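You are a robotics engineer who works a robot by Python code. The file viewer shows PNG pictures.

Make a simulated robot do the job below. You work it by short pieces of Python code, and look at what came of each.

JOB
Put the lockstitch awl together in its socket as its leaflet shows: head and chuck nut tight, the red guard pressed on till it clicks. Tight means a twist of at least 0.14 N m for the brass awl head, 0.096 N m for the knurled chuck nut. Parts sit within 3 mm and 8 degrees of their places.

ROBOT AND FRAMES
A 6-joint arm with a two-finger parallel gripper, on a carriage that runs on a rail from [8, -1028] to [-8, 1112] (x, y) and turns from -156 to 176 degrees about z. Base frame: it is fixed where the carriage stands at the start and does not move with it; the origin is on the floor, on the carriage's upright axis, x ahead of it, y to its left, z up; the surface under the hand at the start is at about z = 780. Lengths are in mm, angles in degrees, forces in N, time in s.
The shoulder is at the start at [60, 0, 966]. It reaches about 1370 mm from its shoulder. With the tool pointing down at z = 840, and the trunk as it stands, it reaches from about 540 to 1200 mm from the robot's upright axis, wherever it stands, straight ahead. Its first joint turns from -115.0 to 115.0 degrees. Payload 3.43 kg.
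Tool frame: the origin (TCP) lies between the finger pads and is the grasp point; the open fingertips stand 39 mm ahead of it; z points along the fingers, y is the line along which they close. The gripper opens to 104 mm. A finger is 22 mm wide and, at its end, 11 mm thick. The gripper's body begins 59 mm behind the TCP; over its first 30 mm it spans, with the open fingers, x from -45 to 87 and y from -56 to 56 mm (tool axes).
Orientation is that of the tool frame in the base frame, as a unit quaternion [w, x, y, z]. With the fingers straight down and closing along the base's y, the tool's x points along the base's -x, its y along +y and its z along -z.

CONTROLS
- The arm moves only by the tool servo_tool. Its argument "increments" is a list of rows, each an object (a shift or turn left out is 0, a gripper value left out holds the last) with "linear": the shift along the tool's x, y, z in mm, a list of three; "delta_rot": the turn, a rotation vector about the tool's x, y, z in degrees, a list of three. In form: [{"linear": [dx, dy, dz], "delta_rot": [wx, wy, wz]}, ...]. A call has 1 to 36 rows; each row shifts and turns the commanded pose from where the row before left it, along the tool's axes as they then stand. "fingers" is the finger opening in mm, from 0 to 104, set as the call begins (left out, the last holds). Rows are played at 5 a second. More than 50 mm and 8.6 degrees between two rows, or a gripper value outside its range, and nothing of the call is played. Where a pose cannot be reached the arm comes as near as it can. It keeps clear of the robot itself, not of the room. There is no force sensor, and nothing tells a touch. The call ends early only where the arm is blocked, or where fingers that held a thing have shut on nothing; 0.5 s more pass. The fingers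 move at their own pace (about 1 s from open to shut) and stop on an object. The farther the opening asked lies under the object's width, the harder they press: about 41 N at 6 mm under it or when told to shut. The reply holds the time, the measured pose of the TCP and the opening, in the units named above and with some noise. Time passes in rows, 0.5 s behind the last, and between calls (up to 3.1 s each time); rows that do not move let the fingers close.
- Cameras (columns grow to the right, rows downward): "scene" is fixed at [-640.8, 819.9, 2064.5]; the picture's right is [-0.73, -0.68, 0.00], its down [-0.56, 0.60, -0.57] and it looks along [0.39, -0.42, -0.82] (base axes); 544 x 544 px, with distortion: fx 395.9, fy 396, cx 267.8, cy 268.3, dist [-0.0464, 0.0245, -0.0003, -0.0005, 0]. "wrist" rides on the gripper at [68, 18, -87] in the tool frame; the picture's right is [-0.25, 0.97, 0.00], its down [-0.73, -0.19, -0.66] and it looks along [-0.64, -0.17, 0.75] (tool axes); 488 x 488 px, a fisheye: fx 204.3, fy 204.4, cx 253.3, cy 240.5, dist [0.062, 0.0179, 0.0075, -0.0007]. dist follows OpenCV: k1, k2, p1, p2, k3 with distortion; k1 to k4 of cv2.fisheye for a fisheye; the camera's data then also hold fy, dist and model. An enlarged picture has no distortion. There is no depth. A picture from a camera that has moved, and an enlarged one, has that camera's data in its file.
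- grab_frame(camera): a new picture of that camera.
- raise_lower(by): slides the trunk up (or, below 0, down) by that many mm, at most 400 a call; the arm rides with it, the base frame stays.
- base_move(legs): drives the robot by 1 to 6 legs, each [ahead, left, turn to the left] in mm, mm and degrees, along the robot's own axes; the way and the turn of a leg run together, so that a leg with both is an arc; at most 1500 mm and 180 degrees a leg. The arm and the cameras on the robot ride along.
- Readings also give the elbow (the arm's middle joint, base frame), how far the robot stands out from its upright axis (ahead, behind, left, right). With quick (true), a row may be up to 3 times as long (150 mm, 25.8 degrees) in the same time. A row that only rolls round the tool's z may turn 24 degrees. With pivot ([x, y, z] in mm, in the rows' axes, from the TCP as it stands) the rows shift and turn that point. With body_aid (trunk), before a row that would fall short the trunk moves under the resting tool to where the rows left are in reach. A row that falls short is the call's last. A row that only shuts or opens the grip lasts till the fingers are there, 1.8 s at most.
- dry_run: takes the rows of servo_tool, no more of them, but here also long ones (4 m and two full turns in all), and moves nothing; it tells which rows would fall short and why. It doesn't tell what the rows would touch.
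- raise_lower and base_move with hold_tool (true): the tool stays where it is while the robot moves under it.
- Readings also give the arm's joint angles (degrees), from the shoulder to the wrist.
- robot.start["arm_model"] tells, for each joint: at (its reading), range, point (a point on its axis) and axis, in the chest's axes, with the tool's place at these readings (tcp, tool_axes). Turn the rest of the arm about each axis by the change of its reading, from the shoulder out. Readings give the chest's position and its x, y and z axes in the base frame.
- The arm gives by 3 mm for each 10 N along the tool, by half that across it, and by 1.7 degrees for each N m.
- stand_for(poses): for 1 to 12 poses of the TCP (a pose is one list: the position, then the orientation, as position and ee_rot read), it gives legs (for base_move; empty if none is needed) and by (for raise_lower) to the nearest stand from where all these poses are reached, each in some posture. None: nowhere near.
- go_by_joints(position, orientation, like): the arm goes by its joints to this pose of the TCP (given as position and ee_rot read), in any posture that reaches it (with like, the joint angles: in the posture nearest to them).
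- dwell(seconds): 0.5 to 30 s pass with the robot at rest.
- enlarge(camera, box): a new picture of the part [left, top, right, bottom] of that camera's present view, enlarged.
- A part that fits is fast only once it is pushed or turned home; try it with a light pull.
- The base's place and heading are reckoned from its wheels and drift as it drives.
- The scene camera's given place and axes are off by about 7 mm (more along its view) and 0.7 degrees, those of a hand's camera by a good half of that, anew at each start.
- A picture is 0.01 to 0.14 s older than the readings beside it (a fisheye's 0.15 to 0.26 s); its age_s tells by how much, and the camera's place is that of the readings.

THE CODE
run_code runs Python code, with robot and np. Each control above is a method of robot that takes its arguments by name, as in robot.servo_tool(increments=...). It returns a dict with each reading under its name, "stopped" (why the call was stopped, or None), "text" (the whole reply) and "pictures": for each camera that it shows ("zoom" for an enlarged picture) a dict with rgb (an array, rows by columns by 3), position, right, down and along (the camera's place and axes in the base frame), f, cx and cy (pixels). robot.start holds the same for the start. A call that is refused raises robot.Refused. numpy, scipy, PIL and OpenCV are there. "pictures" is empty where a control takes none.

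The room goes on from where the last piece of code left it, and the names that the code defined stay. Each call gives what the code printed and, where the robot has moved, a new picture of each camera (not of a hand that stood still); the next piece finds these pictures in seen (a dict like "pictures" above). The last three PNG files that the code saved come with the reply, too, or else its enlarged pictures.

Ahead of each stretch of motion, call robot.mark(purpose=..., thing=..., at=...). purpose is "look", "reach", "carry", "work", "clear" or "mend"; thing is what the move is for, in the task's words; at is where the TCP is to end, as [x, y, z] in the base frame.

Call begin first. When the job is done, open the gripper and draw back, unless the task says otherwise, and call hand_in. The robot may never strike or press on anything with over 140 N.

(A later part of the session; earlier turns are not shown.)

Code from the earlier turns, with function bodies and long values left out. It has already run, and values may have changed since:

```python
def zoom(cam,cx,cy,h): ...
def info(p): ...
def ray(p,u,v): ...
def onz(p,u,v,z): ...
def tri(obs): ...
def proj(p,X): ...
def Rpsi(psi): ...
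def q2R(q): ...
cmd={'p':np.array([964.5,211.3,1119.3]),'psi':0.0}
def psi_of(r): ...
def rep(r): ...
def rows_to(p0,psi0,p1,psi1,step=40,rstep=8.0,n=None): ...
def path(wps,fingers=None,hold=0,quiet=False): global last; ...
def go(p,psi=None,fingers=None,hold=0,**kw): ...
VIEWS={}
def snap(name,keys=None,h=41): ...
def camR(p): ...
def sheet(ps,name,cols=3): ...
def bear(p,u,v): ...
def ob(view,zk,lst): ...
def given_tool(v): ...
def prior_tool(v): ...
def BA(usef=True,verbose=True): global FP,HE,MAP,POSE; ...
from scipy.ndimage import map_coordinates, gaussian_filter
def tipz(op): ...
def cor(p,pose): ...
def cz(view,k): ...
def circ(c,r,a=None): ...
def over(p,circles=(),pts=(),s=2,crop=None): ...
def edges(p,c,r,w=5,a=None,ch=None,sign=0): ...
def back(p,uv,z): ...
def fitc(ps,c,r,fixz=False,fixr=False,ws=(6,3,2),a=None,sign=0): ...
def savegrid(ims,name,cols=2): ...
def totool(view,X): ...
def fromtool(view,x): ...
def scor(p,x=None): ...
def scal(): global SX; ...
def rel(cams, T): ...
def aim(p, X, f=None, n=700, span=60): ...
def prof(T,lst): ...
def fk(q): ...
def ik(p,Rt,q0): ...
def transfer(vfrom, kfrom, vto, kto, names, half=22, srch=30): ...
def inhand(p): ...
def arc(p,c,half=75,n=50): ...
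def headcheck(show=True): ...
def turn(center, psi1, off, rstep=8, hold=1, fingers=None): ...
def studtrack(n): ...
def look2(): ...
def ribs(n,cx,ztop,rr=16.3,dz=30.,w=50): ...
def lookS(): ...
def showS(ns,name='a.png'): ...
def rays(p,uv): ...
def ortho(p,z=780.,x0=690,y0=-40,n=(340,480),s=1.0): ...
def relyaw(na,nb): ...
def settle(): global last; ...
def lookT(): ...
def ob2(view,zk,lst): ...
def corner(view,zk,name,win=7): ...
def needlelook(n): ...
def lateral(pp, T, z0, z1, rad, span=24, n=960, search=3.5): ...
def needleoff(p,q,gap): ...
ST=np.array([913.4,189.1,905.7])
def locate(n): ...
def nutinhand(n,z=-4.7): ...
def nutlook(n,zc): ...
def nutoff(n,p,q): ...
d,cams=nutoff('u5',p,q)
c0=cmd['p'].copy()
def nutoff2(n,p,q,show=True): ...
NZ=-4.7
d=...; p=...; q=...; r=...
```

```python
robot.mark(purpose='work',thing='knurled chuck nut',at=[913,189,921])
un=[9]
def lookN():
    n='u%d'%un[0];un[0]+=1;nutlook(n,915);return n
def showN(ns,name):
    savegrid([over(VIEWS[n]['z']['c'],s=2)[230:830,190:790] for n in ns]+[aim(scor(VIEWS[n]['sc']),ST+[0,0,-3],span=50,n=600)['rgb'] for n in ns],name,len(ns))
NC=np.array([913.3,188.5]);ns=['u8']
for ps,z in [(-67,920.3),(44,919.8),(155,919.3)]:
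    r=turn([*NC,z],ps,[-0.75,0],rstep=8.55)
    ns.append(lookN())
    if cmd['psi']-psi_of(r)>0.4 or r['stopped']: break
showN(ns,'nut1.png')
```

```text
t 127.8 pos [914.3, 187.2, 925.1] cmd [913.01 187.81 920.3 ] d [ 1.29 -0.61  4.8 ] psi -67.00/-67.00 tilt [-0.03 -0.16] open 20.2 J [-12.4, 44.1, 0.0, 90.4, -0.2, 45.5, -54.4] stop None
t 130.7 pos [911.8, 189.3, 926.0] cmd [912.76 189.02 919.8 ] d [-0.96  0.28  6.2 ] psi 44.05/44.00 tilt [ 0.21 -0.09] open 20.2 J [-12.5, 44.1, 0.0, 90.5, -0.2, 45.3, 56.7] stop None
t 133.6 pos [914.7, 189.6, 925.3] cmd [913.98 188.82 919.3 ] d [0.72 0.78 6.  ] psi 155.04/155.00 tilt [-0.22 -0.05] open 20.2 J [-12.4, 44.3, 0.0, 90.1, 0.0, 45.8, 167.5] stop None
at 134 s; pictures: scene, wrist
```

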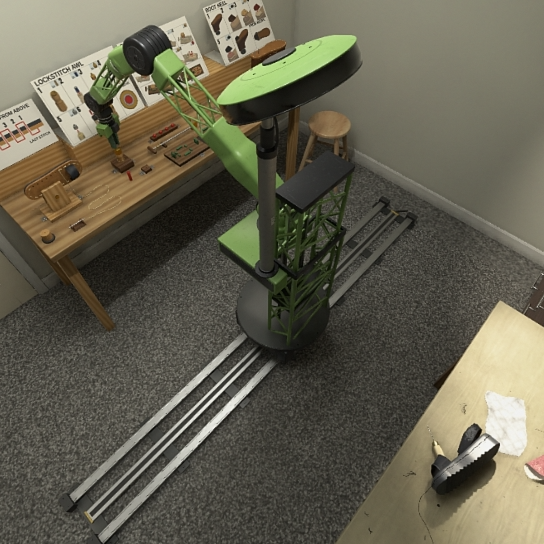

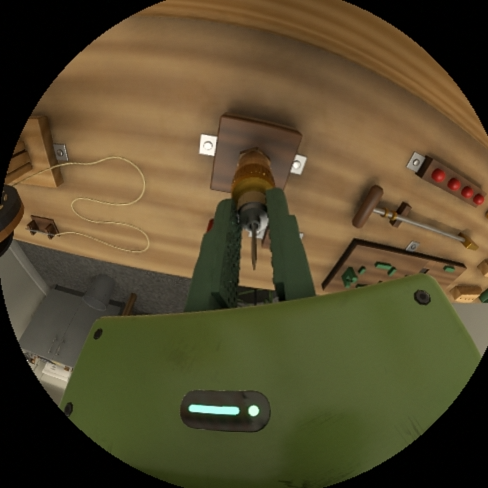

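View /workdir/runs/start0/nut1.png

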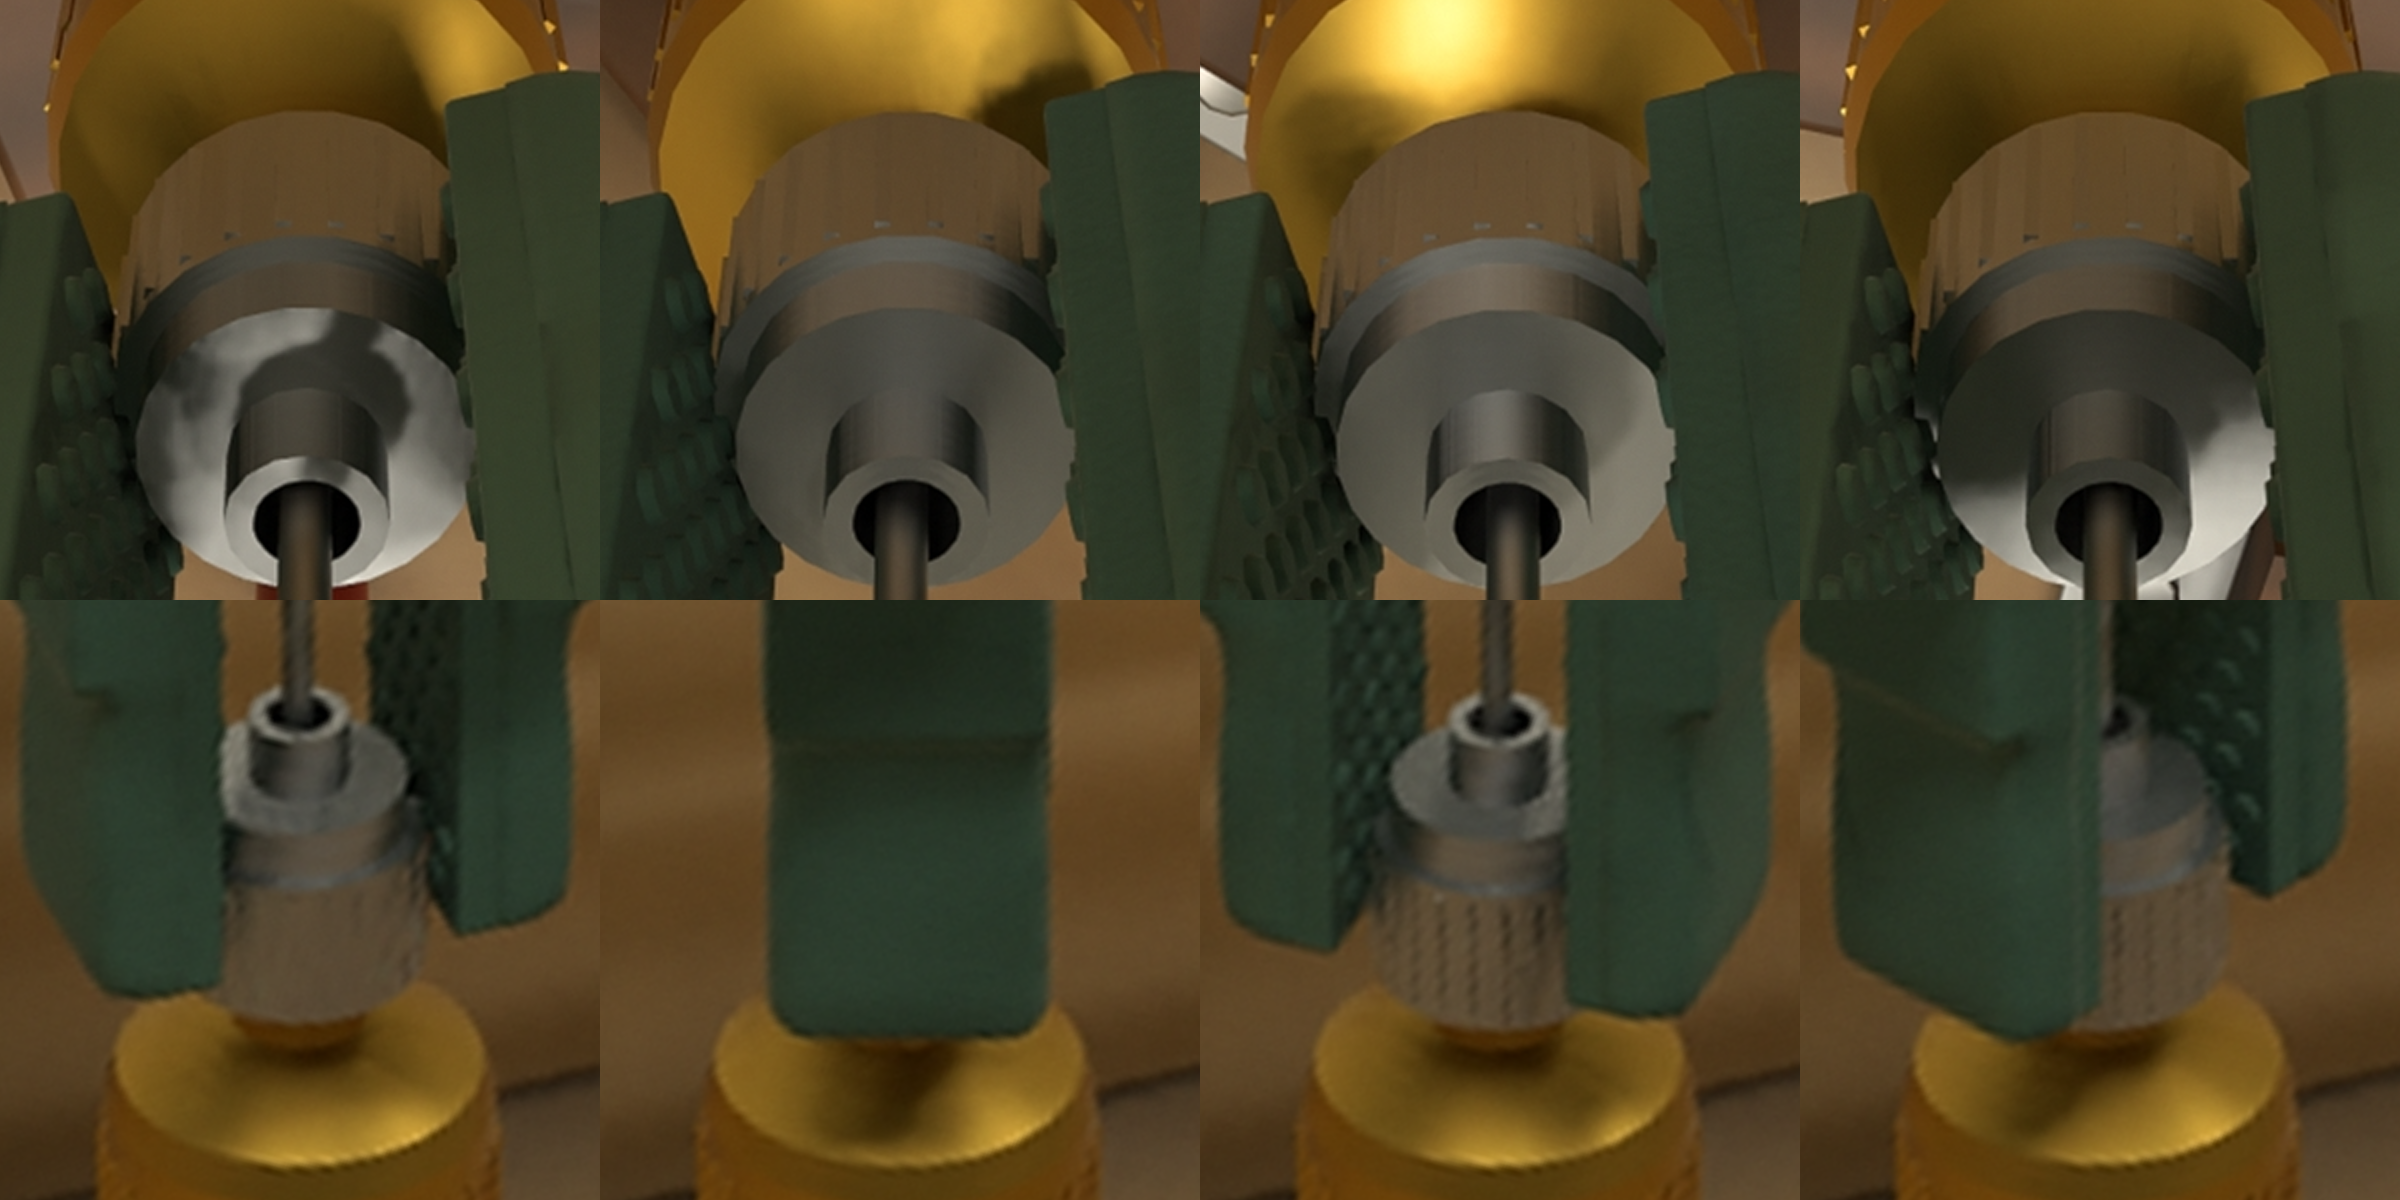

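```python
r=path([([*NC,920.0],155,{'n':2}),([*NC,920.0],-178,{'rstep':23.9})],fingers=29);settle()
n=lookN();NZ=-4.7;d=nutoff2(n,cz(n,'c'),scor(VIEWS[n]['sc']))
ph=inhand(VIEWS[n]['z']['c']);ni=nutinhand(n)
def nutpos(n,ni):
    ph=inhand(VIEWS[n]['z']['c']);return fitc([ph],ni[:3]-[0,0,6],RN,fixr=True,ws=(5,3),a=np.radians(np.r_[np.linspace(-60,140,70),np.linspace(-170,-130,15)]))[0]
RN=fitc([inhand(VIEWS['u6']['z']['c'])],[-0.81,0.06,-10.7],8.8,fixz=True,ws=(5,3),a=np.radians(np.r_[np.linspace(-60,140,70),np.linspace(-170,-130,15)]))[0][3];print(RN)
print(nutpos(n,ni),prior_tool(VIEWS[n])[0])
```

```text
t 138.6 pos [914.3, 187.2, 924.2] cmd [913.3 188.5 920. ] d [ 1.  -1.3  4.2] psi -178.17/-178.00 tilt [-0.12 -0.11] open 29.0 J [-12.4, 44.3, 0.0, 90.2, 0.0, 45.7, -165.8] stop None
t 139.1 pos [914.3, 187.2, 924.2] cmd [913.3 188.5 920. ] d [ 1.  -1.3  4.2] psi -178.05/-178.00 tilt [-0.11  0.  ] open 29.0 J [-12.4, 44.3, 0.0, 90.2, 0.1, 45.6, -165.6] stop None
nut in hand (array([-1.61,  0.7 , -4.7 ,  2.73]), 0.00934052707336841)
[913.19 188.16 885.7 ] [912.4  188.23 919.67]
[913.67 189.18 885.7 ] [913.02 187.1  919.67]
nut bottom - stud top [-0.89 -0.92 -9.65] [0.98, 0.98]
nut in hand (array([-1.61,  0.7 , -4.7 ,  2.73]), 0.00934052707336841)
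8.96865423120851
[-0.82  0.5  -9.64  8.97] [913.96 187.49 924.36]
at 139 s; pictures: scene, wrist, u12.png
```

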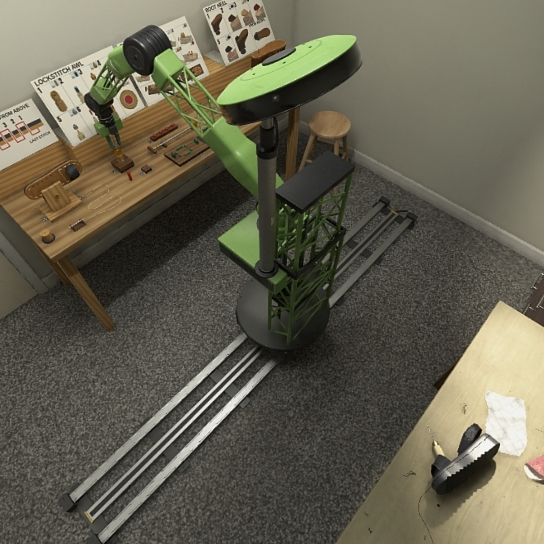

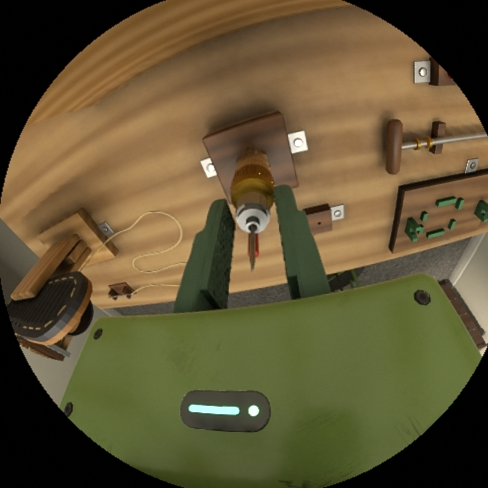

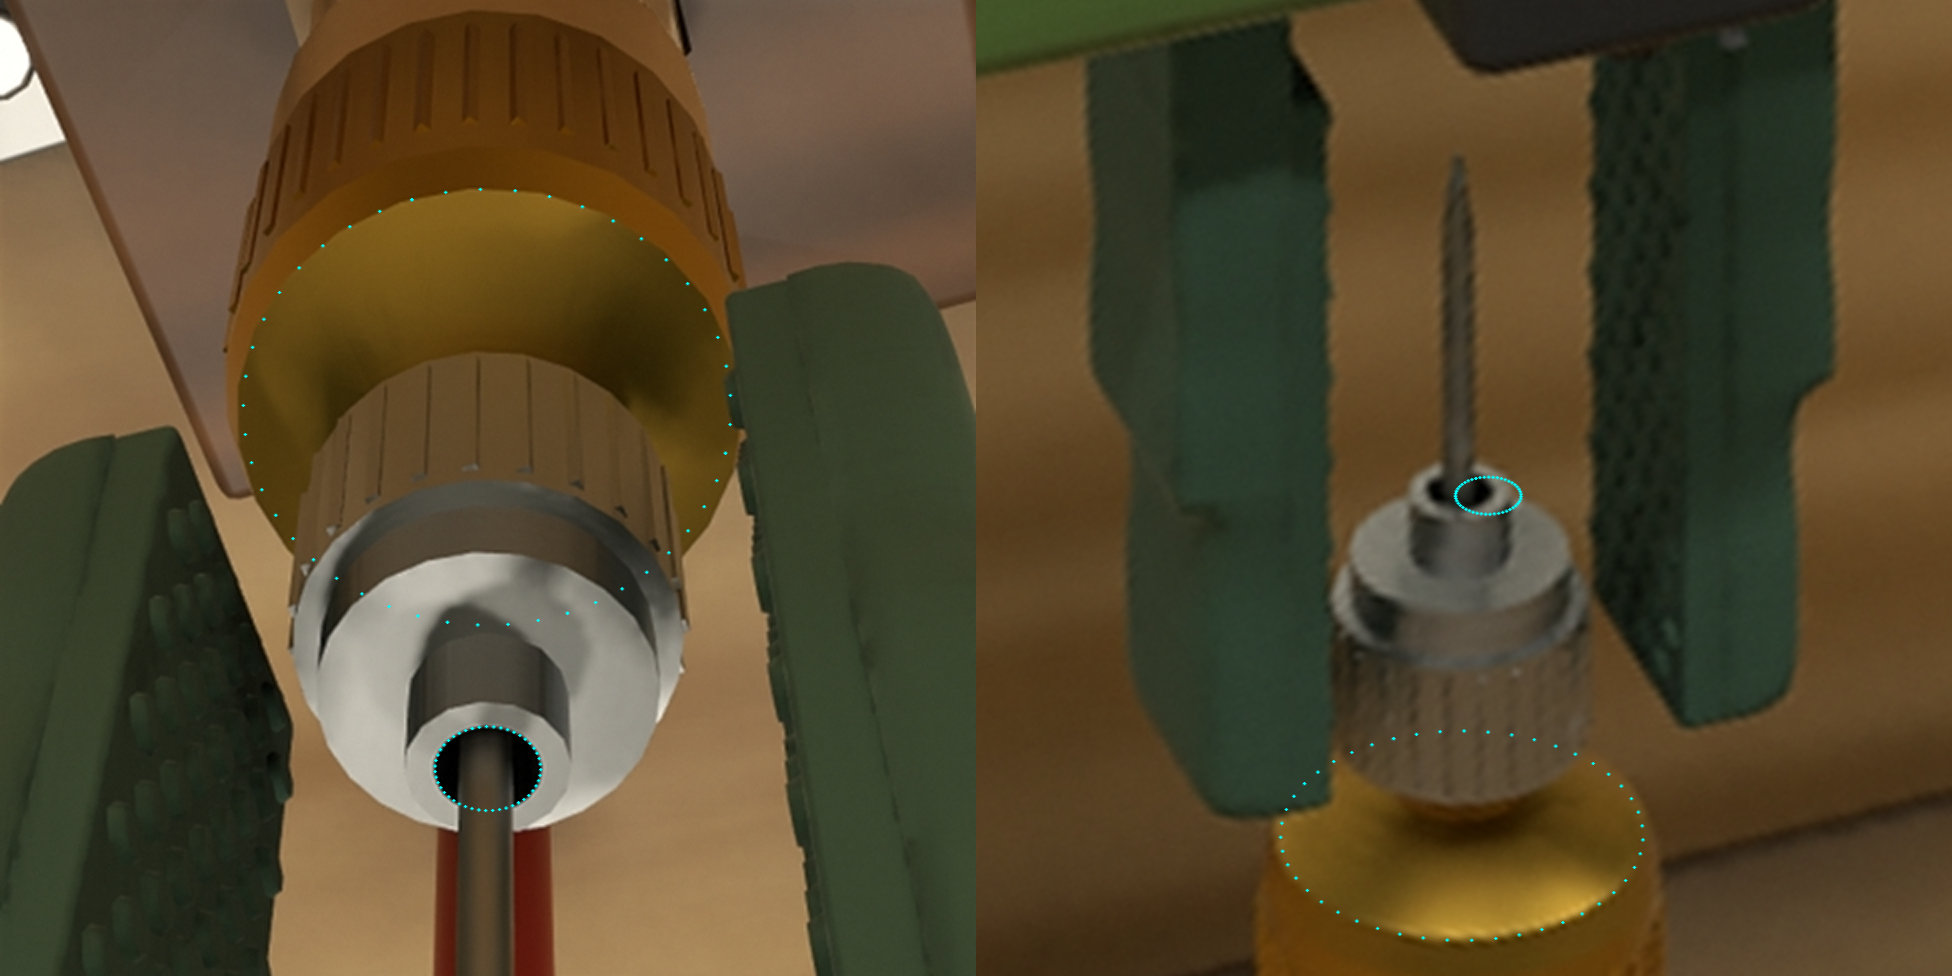

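```python
r=go(cmd['p'],fingers=14.5)
ns=[lookN()];NC=np.array([912.9,188.8])
for ps,z in [(-67,919.3),(44,918.9),(155,918.5)]:
    r=turn([*NC,z],ps,[-0.9,0],rstep=8.55)
    ns.append(lookN())
    if cmd['psi']-psi_of(r)>0.3 or r['stopped']: break
showN(ns,'nut2.png')
```

```text
t 140.2 pos [914.4, 187.2, 924.0] cmd [913.3 188.5 920. ] d [ 1.1 -1.3  4. ] psi -178.05/-178.00 tilt [-0.11  0.  ] open 20.8 J [-12.4, 44.3, 0.0, 90.2, 0.0, 45.6, -165.6] stop None
t 143.1 pos [914.5, 187.5, 923.0] cmd [912.55 187.97 919.3 ] d [ 1.95 -0.47  3.7 ] psi -66.74/-67.00 tilt [-0.32  0.07] open 20.8 J [-12.4, 44.3, 0.0, 90.3, 0.2, 45.7, -54.6] stop None
t 146.0 pos [912.2, 189.3, 924.0] cmd [912.25 189.43 918.9 ] d [-0.05 -0.13  5.1 ] psi 44.05/44.00 tilt [0.09 0.21] open 20.8 J [-12.5, 44.2, 0.0, 90.6, 0.2, 45.1, 56.3] stop None
t 149.1 pos [914.5, 188.3, 923.7] cmd [913.72 189.18 918.5 ] d [ 0.78 -0.88  5.2 ] psi 155.18/155.00 tilt [0. 0.] open 20.8 J [-12.4, 44.2, 0.0, 90.5, 0.1, 45.3, 167.4] stop None
at 149 s; pictures: scene, wrist
```

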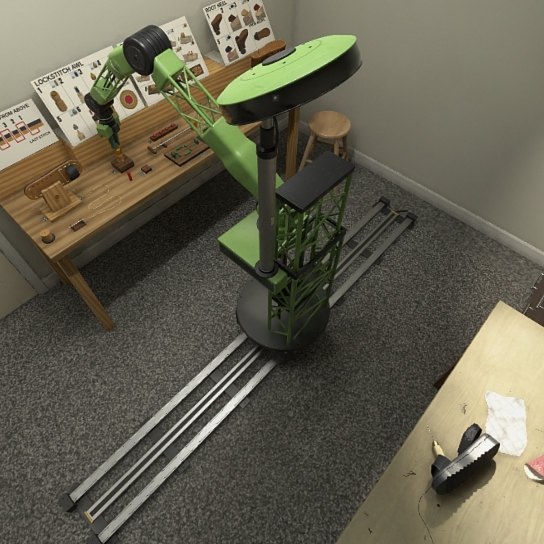

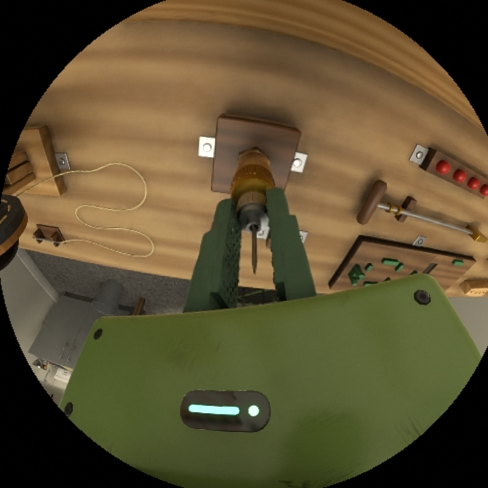

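View /workdir/runs/start0/nut2.png

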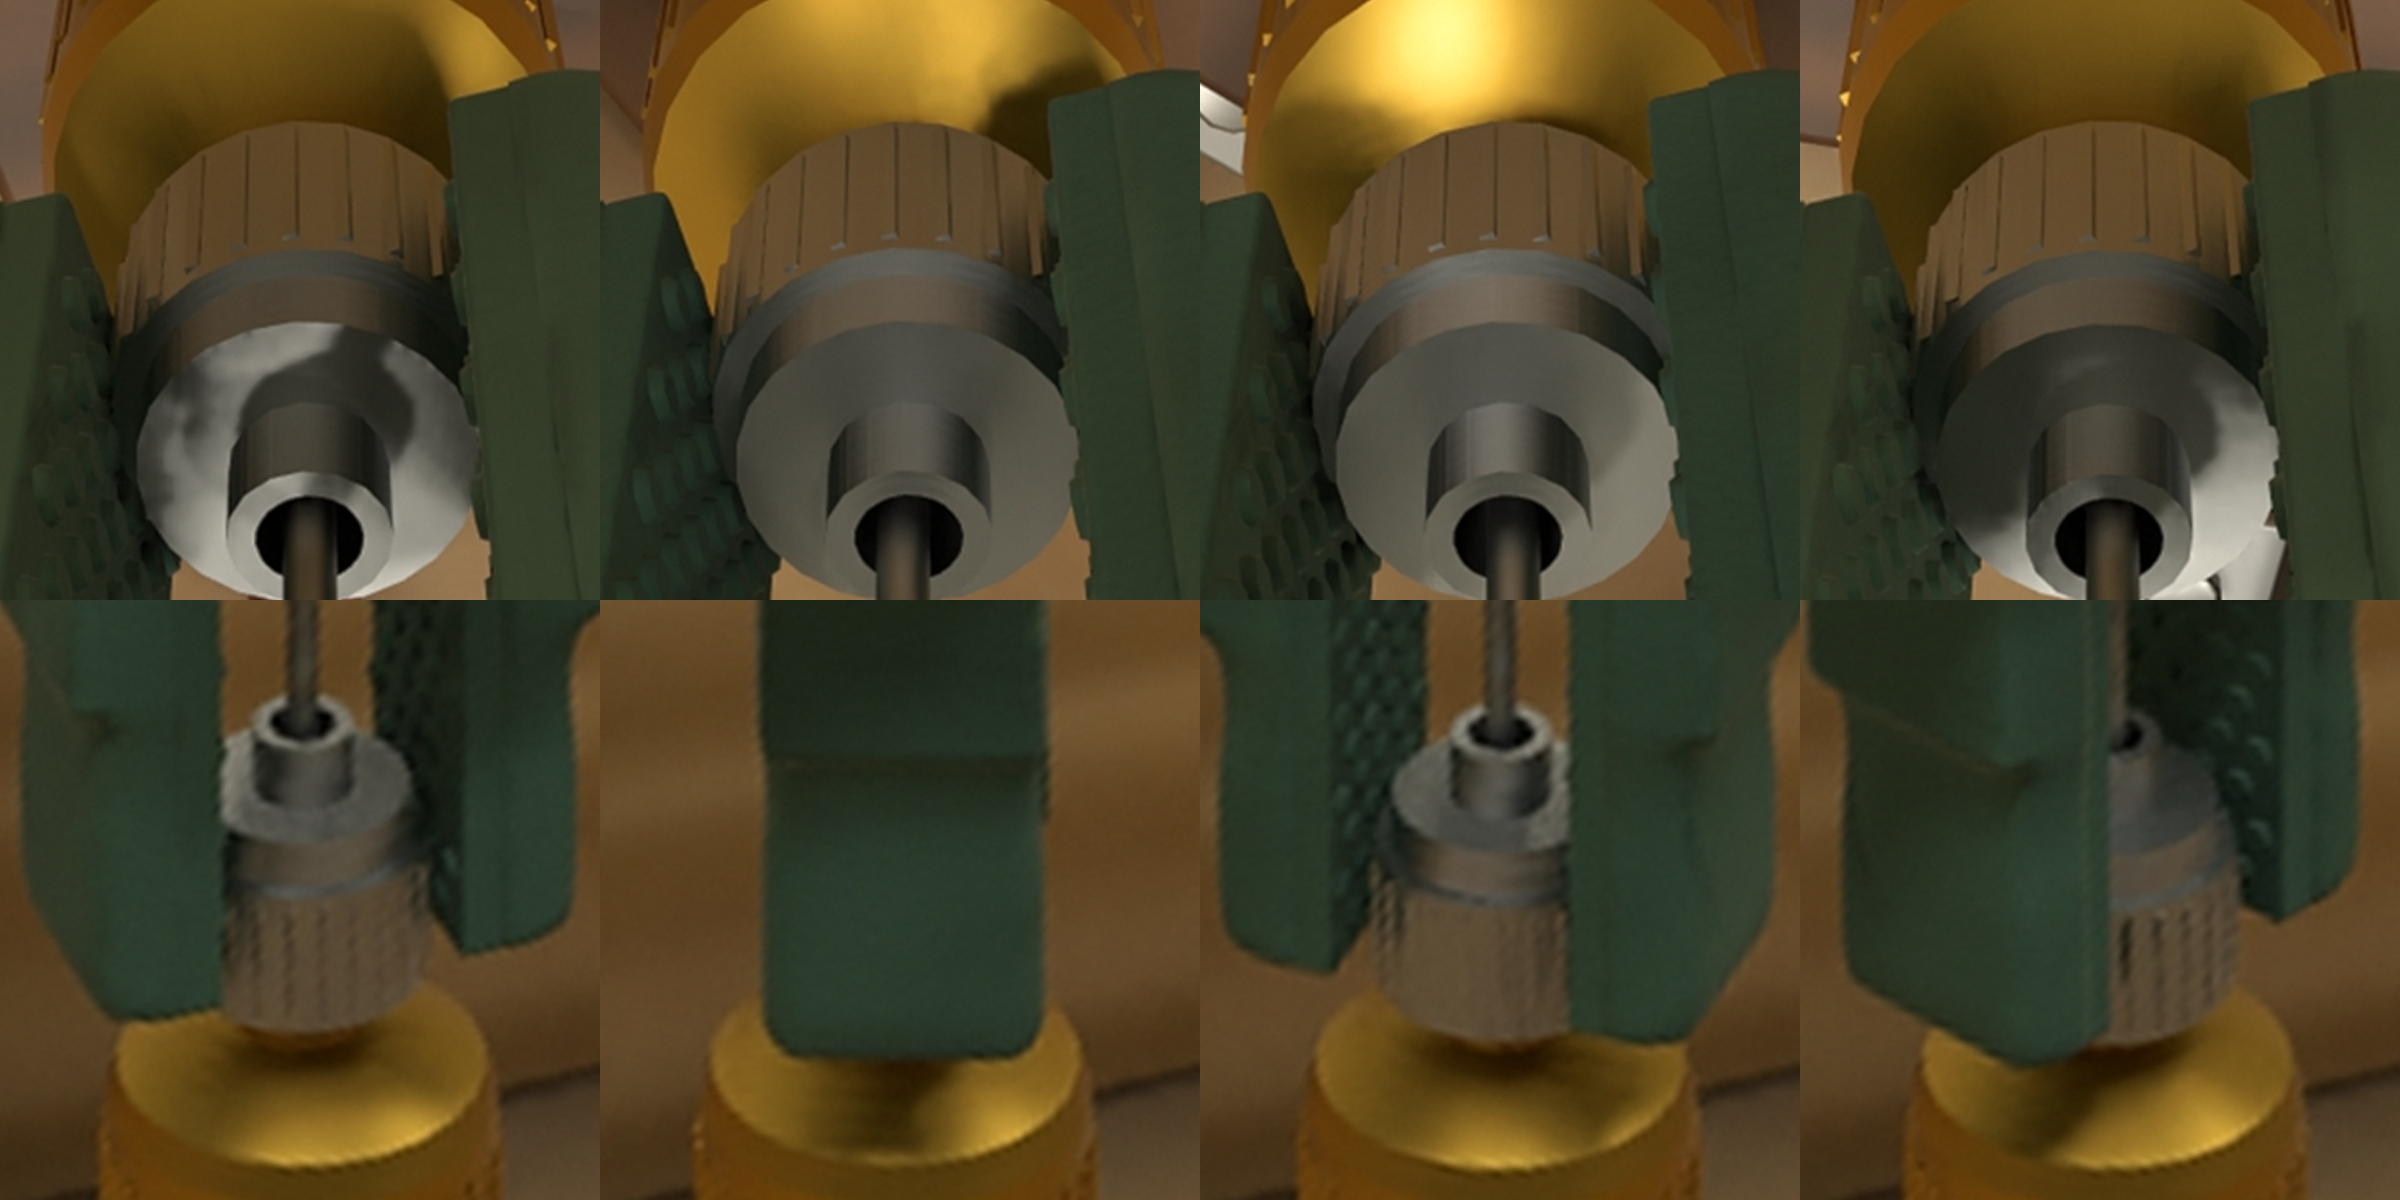

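```python
def ribprof(n,c):
    ph=inhand(VIEWS[n]['z']['c']);a=np.radians(np.arange(-75,40,.25));im=ph['rgb'].astype(float);out=0
    for d in np.arange(10.2,20,.25):
        u=proj(ph,circ(np.array(c[:3])-[0,0,d],10.6,a));V=np.stack([map_coordinates(im[...,k],[u[:,1],u[:,0]],order=1) for k in range(3)],1)
        out=out+np.linalg.norm(V-gaussian_filter(V,(10,0)),axis=1)
    return np.degrees(a),out-gaussian_filter(out,40)
def slip(n0,n1):
    c0=fitc([inhand(VIEWS[n0]['z']['c'])],[-0.5,0,-4],2.69,fixz=True,sign=1,ws=(15,6,3))[0];c1=fitc([inhand(VIEWS[n1]['z']['c'])],c0[:3],2.69,fixz=True,sign=1,ws=(15,6,3))[0]
    a,e0=ribprof(n0,c0);a,e1=ribprof(n1,c1);ks=np.arange(-30,31);cc=[np.corrcoef(e0[40:-40],np.roll(e1,-k)[40:-40])[0,1] for k in ks]
    return ks[int(np.argmax(cc))]*.25,round(max(cc),2)
print([slip(ns[0],n) for n in ns[1:]])
r=path([([*NC,918.8],155,{'n':2}),([*NC,918.8],-178,{'rstep':23.9})],fingers=29)
r=go(cmd['p'],fingers=14.5)
ns=[lookN()];ni=nutinhand(ns[0]);pp=nutpos(ns[0],ni);print(pp)
offx=float(np.clip((ni[0]+pp[0])/2,-1.5,1.5))
for i,ps in enumerate([-110,-42,26,94,155]):
    r=turn([*NC,918.3-0.22*i],ps,[offx,0],rstep=8.55)
    ns.append(lookN());s=slip(ns[0],ns[-1]);print(s)
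    if cmd['psi']-psi_of(r)>0.35 or r['stopped'] or abs(s[0])>2: break
showN(([ns[0]]+ns[1:][-3:]),'nut3.png')
```

```text
[(np.float64(0.0), np.float64(0.96)), (np.float64(0.0), np.float64(0.94)), (np.float64(0.75), np.float64(0.92))]
t 153.9 pos [914.3, 188.4, 923.8] cmd [912.9 188.8 918.8] d [ 1.4 -0.4  5. ] psi -178.05/-178.00 tilt [ 0. -0.] open 28.2 J [-12.4, 44.2, 0.0, 90.5, 0.1, 45.3, -165.7] stop None
t 155.3 pos [914.3, 188.4, 923.5] cmd [912.9 188.8 918.8] d [ 1.4 -0.4  4.7] psi -178.05/-178.00 tilt [ 0. -0.] open 20.7 J [-12.4, 44.2, 0.0, 90.5, 0.0, 45.3, -165.6] stop None
nut in hand (array([-0.8 ,  0.14, -4.7 ,  2.74]), 0.004199160335512486)
[ 0.26 -0.09 -9.25  8.97]
t 157.3 pos [912.6, 188.2, 922.7] cmd [912.99 188.55 918.3 ] d [-0.39 -0.35  4.4 ] psi -109.95/-110.00 tilt [0.04 0.25] open 20.7 J [-12.4, 44.2, 0.0, 90.6, 0.2, 45.1, -97.6] stop None
(np.float64(0.0), np.float64(0.9))
t 159.2 pos [912.6, 187.7, 922.5] cmd [912.7  188.62 918.08] d [-0.1  -0.92  4.42] psi -41.84/-42.00 tilt [-0.08  0.21] open 20.7 J [-12.4, 44.2, 0.0, 90.6, 0.3, 45.2, -29.6] stop None
(np.float64(-0.5), np.float64(0.88))
t 161.1 pos [913.5, 188.4, 923.5] cmd [912.66 188.92 917.86] d [ 0.84 -0.52  5.64] psi 26.24/26.00 tilt [0.05 0.22] open 20.7 J [-12.3, 44.3, 0.0, 90.5, 0.3, 45.2, 38.4] stop None
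(np.float64(-0.5), np.float64(0.9))
t 163.0 pos [913.8, 189.6, 922.1] cmd [912.92 189.07 917.64] d [0.88 0.53 4.46] psi 94.30/94.00 tilt [ 0.16 -0.01] open 20.7 J [-12.5, 44.2, 0.0, 90.6, -0.1, 45.1, 106.7] stop None
(np.float64(-0.5), np.float64(0.87))
t 165.0 pos [913.7, 189.5, 922.0] cmd [913.14 188.91 917.42] d [0.56 0.59 4.58] psi 155.29/155.00 tilt [-0.02  0.11] open 20.7 J [-12.4, 44.2, 0.0, 90.6, 0.1, 45.0, 167.4] stop None
(np.float64(1.5), np.float64(0.77))
at 165 s; pictures: scene, wrist
```

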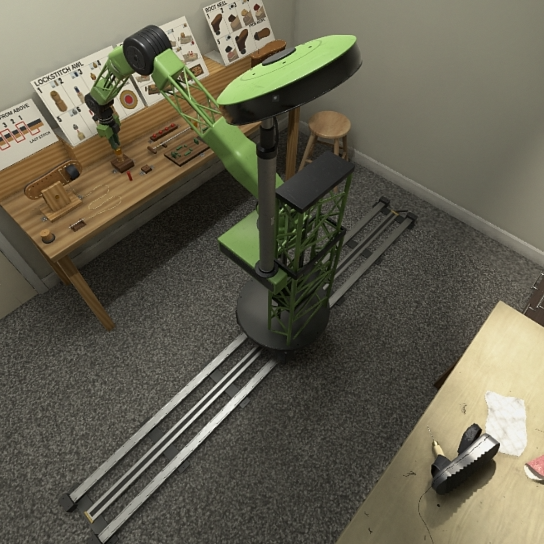

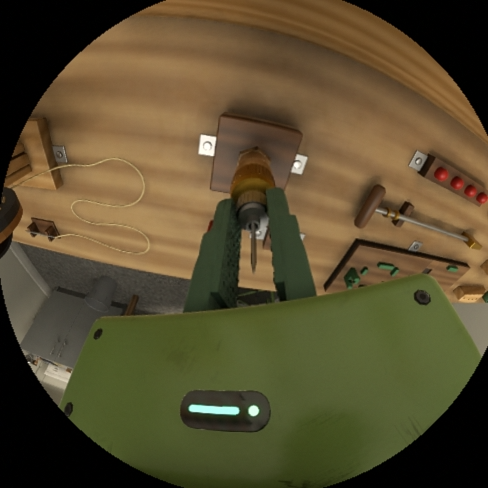

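View /workdir/runs/start0/nut3.png

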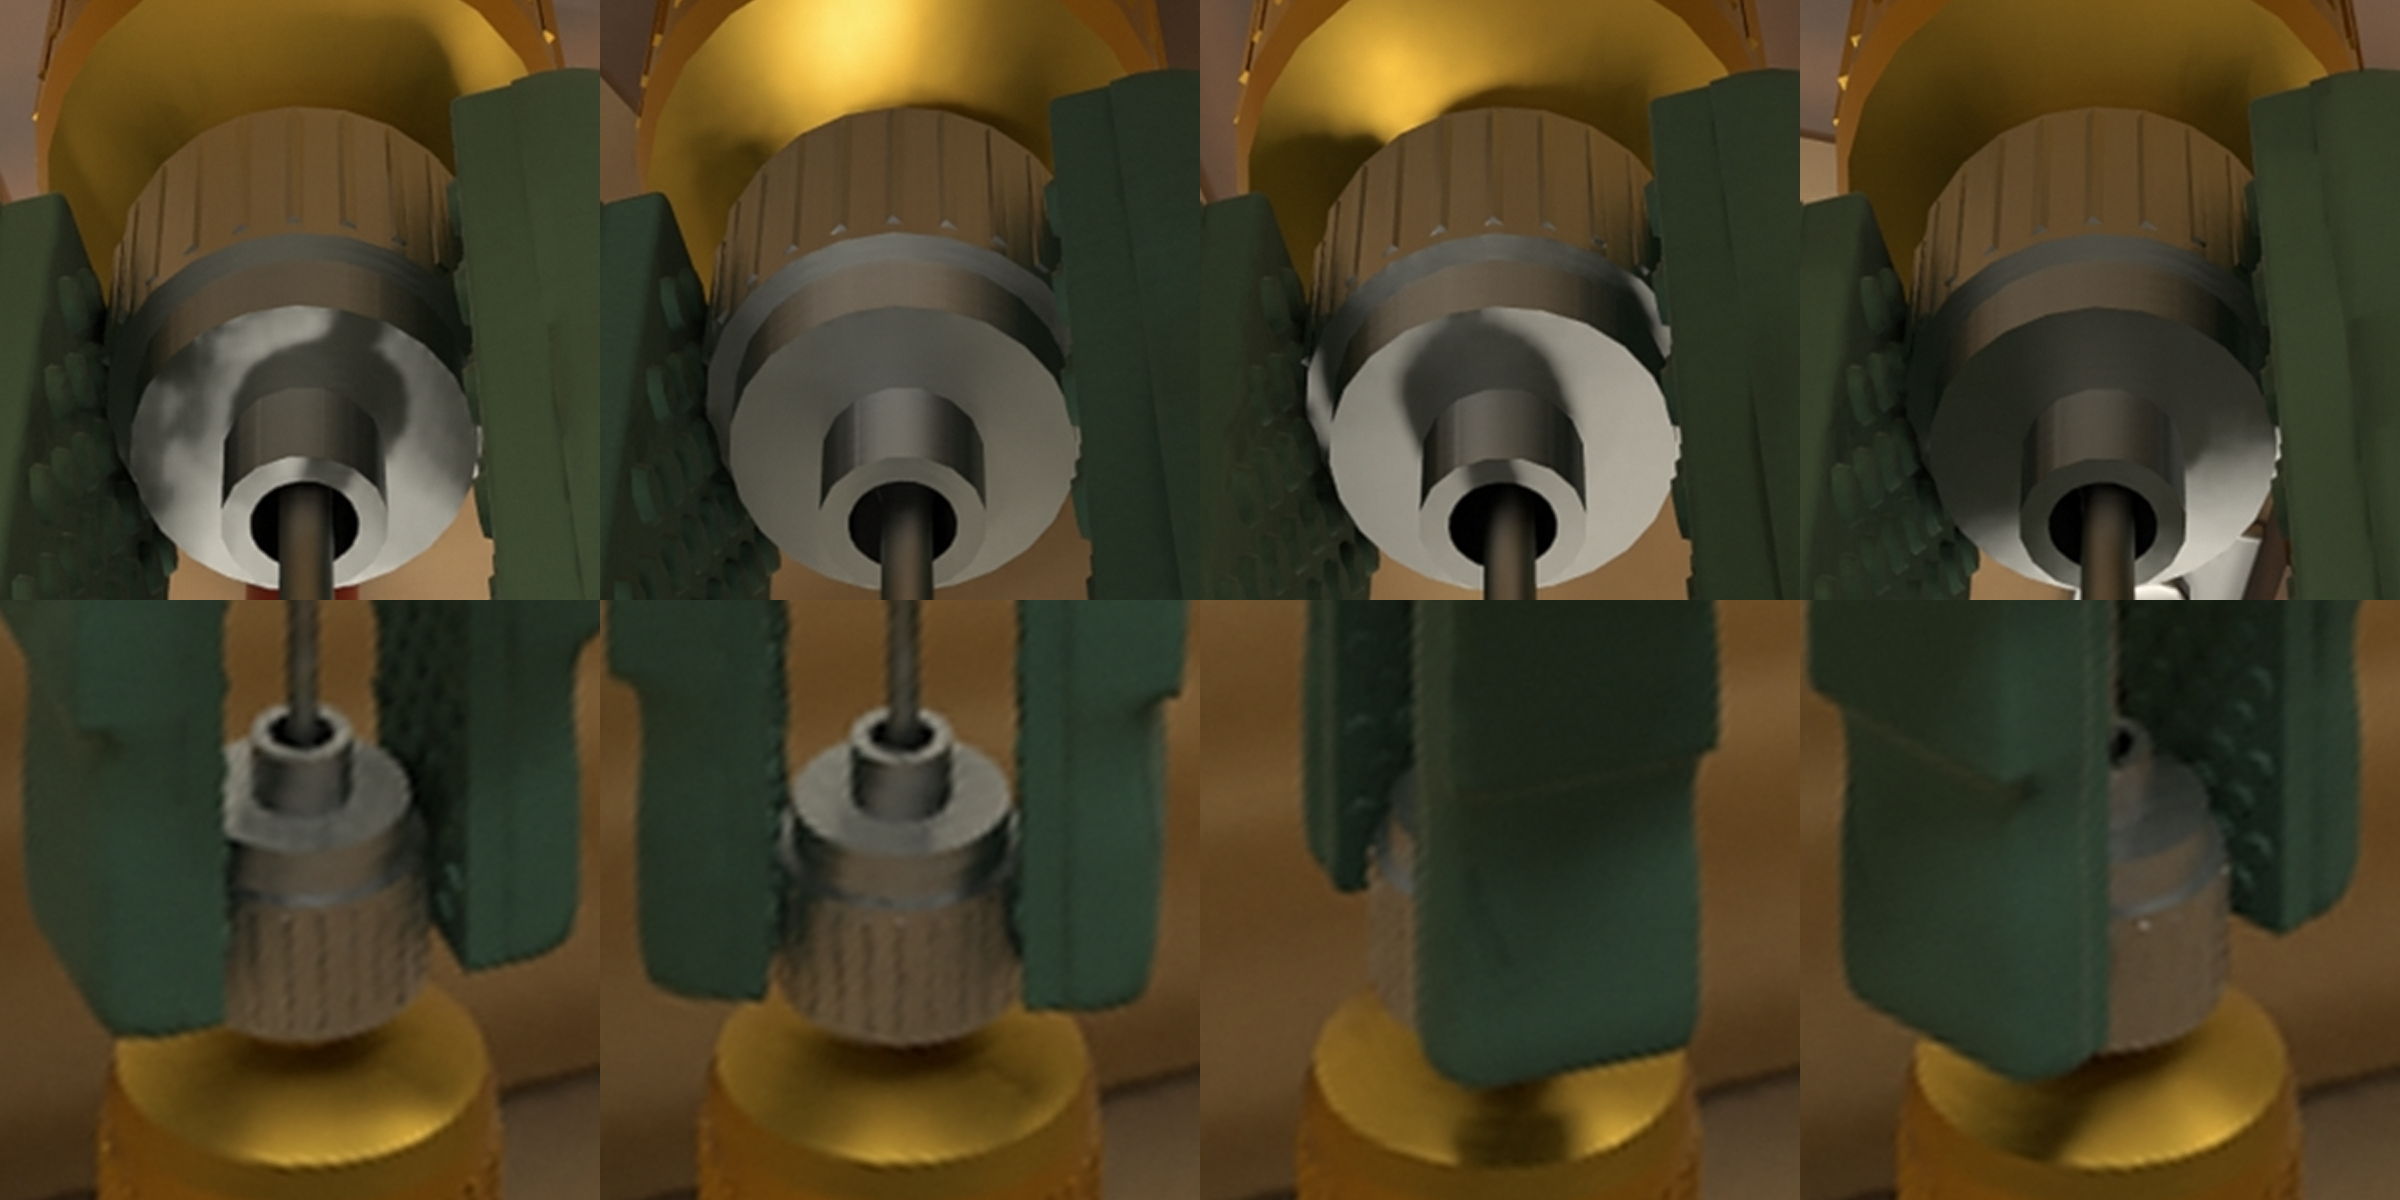

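```python
r=path([([*NC,917.6],155,{'n':2}),([*NC,917.6],-107,{'rstep':23.9})],fingers=29)
r=go(cmd['p'],fingers=14.5)
ns=[lookN()];ni=nutinhand(ns[0]);pp=nutpos(ns[0],ni);print(pp)
offx=float(np.clip((ni[0]+pp[0])/2,-1.5,1.5))
for i,ps in enumerate([-56,-22,12,46,80,114,148]):
    r=turn([*NC,917.2-0.12*i],ps,[offx,0],rstep=8.55)
    ns.append(lookN());s=slip(ns[0],ns[-1]);print(s)
    if cmd['psi']-psi_of(r)>0.3 or r['stopped'] or abs(s[0])>2: break
showN(([ns[0]]+ns[1:][-3:]),'nut4.png')
```

```text
t 169.0 pos [913.3, 186.9, 922.9] cmd [912.9 188.8 917.6] d [ 0.4 -1.9  5.3] psi -107.25/-107.00 tilt [-0.41  0.02] open 28.7 J [-12.4, 44.3, 0.0, 90.5, 0.1, 45.5, -95.0] stop None
t 169.7 pos [913.5, 187.0, 922.6] cmd [912.9 188.8 917.6] d [ 0.6 -1.8  5. ] psi -106.93/-107.00 tilt [-0.25  0.04] open 20.9 J [-12.4, 44.3, 0.0, 90.5, 0.1, 45.5, -94.6] stop None
nut in hand (array([-1.66, -0.05, -4.7 ,  2.76]), 0.0074780361706703324)
[-0.7  -0.15 -9.44  8.97]
t 171.3 pos [911.8, 186.8, 921.3] cmd [912.24 187.82 917.2 ] d [-0.44 -1.02  4.1 ] psi -55.95/-56.00 tilt [-0.16  0.3 ] open 20.9 J [-12.3, 44.2, 0.0, 90.7, 0.4, 45.2, -43.9] stop None
(np.float64(-1.25), np.float64(0.88))
t 172.4 pos [911.3, 189.0, 921.6] cmd [911.81 188.36 917.08] d [-0.51  0.64  4.52] psi -21.90/-22.00 tilt [-0.04  0.22] open 20.9 J [-12.4, 44.1, 0.0, 90.9, 0.3, 44.9, -9.8] stop None
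(np.float64(-2.25), np.float64(0.83))
at 173 s; pictures: scene, wrist, nut4.png
```

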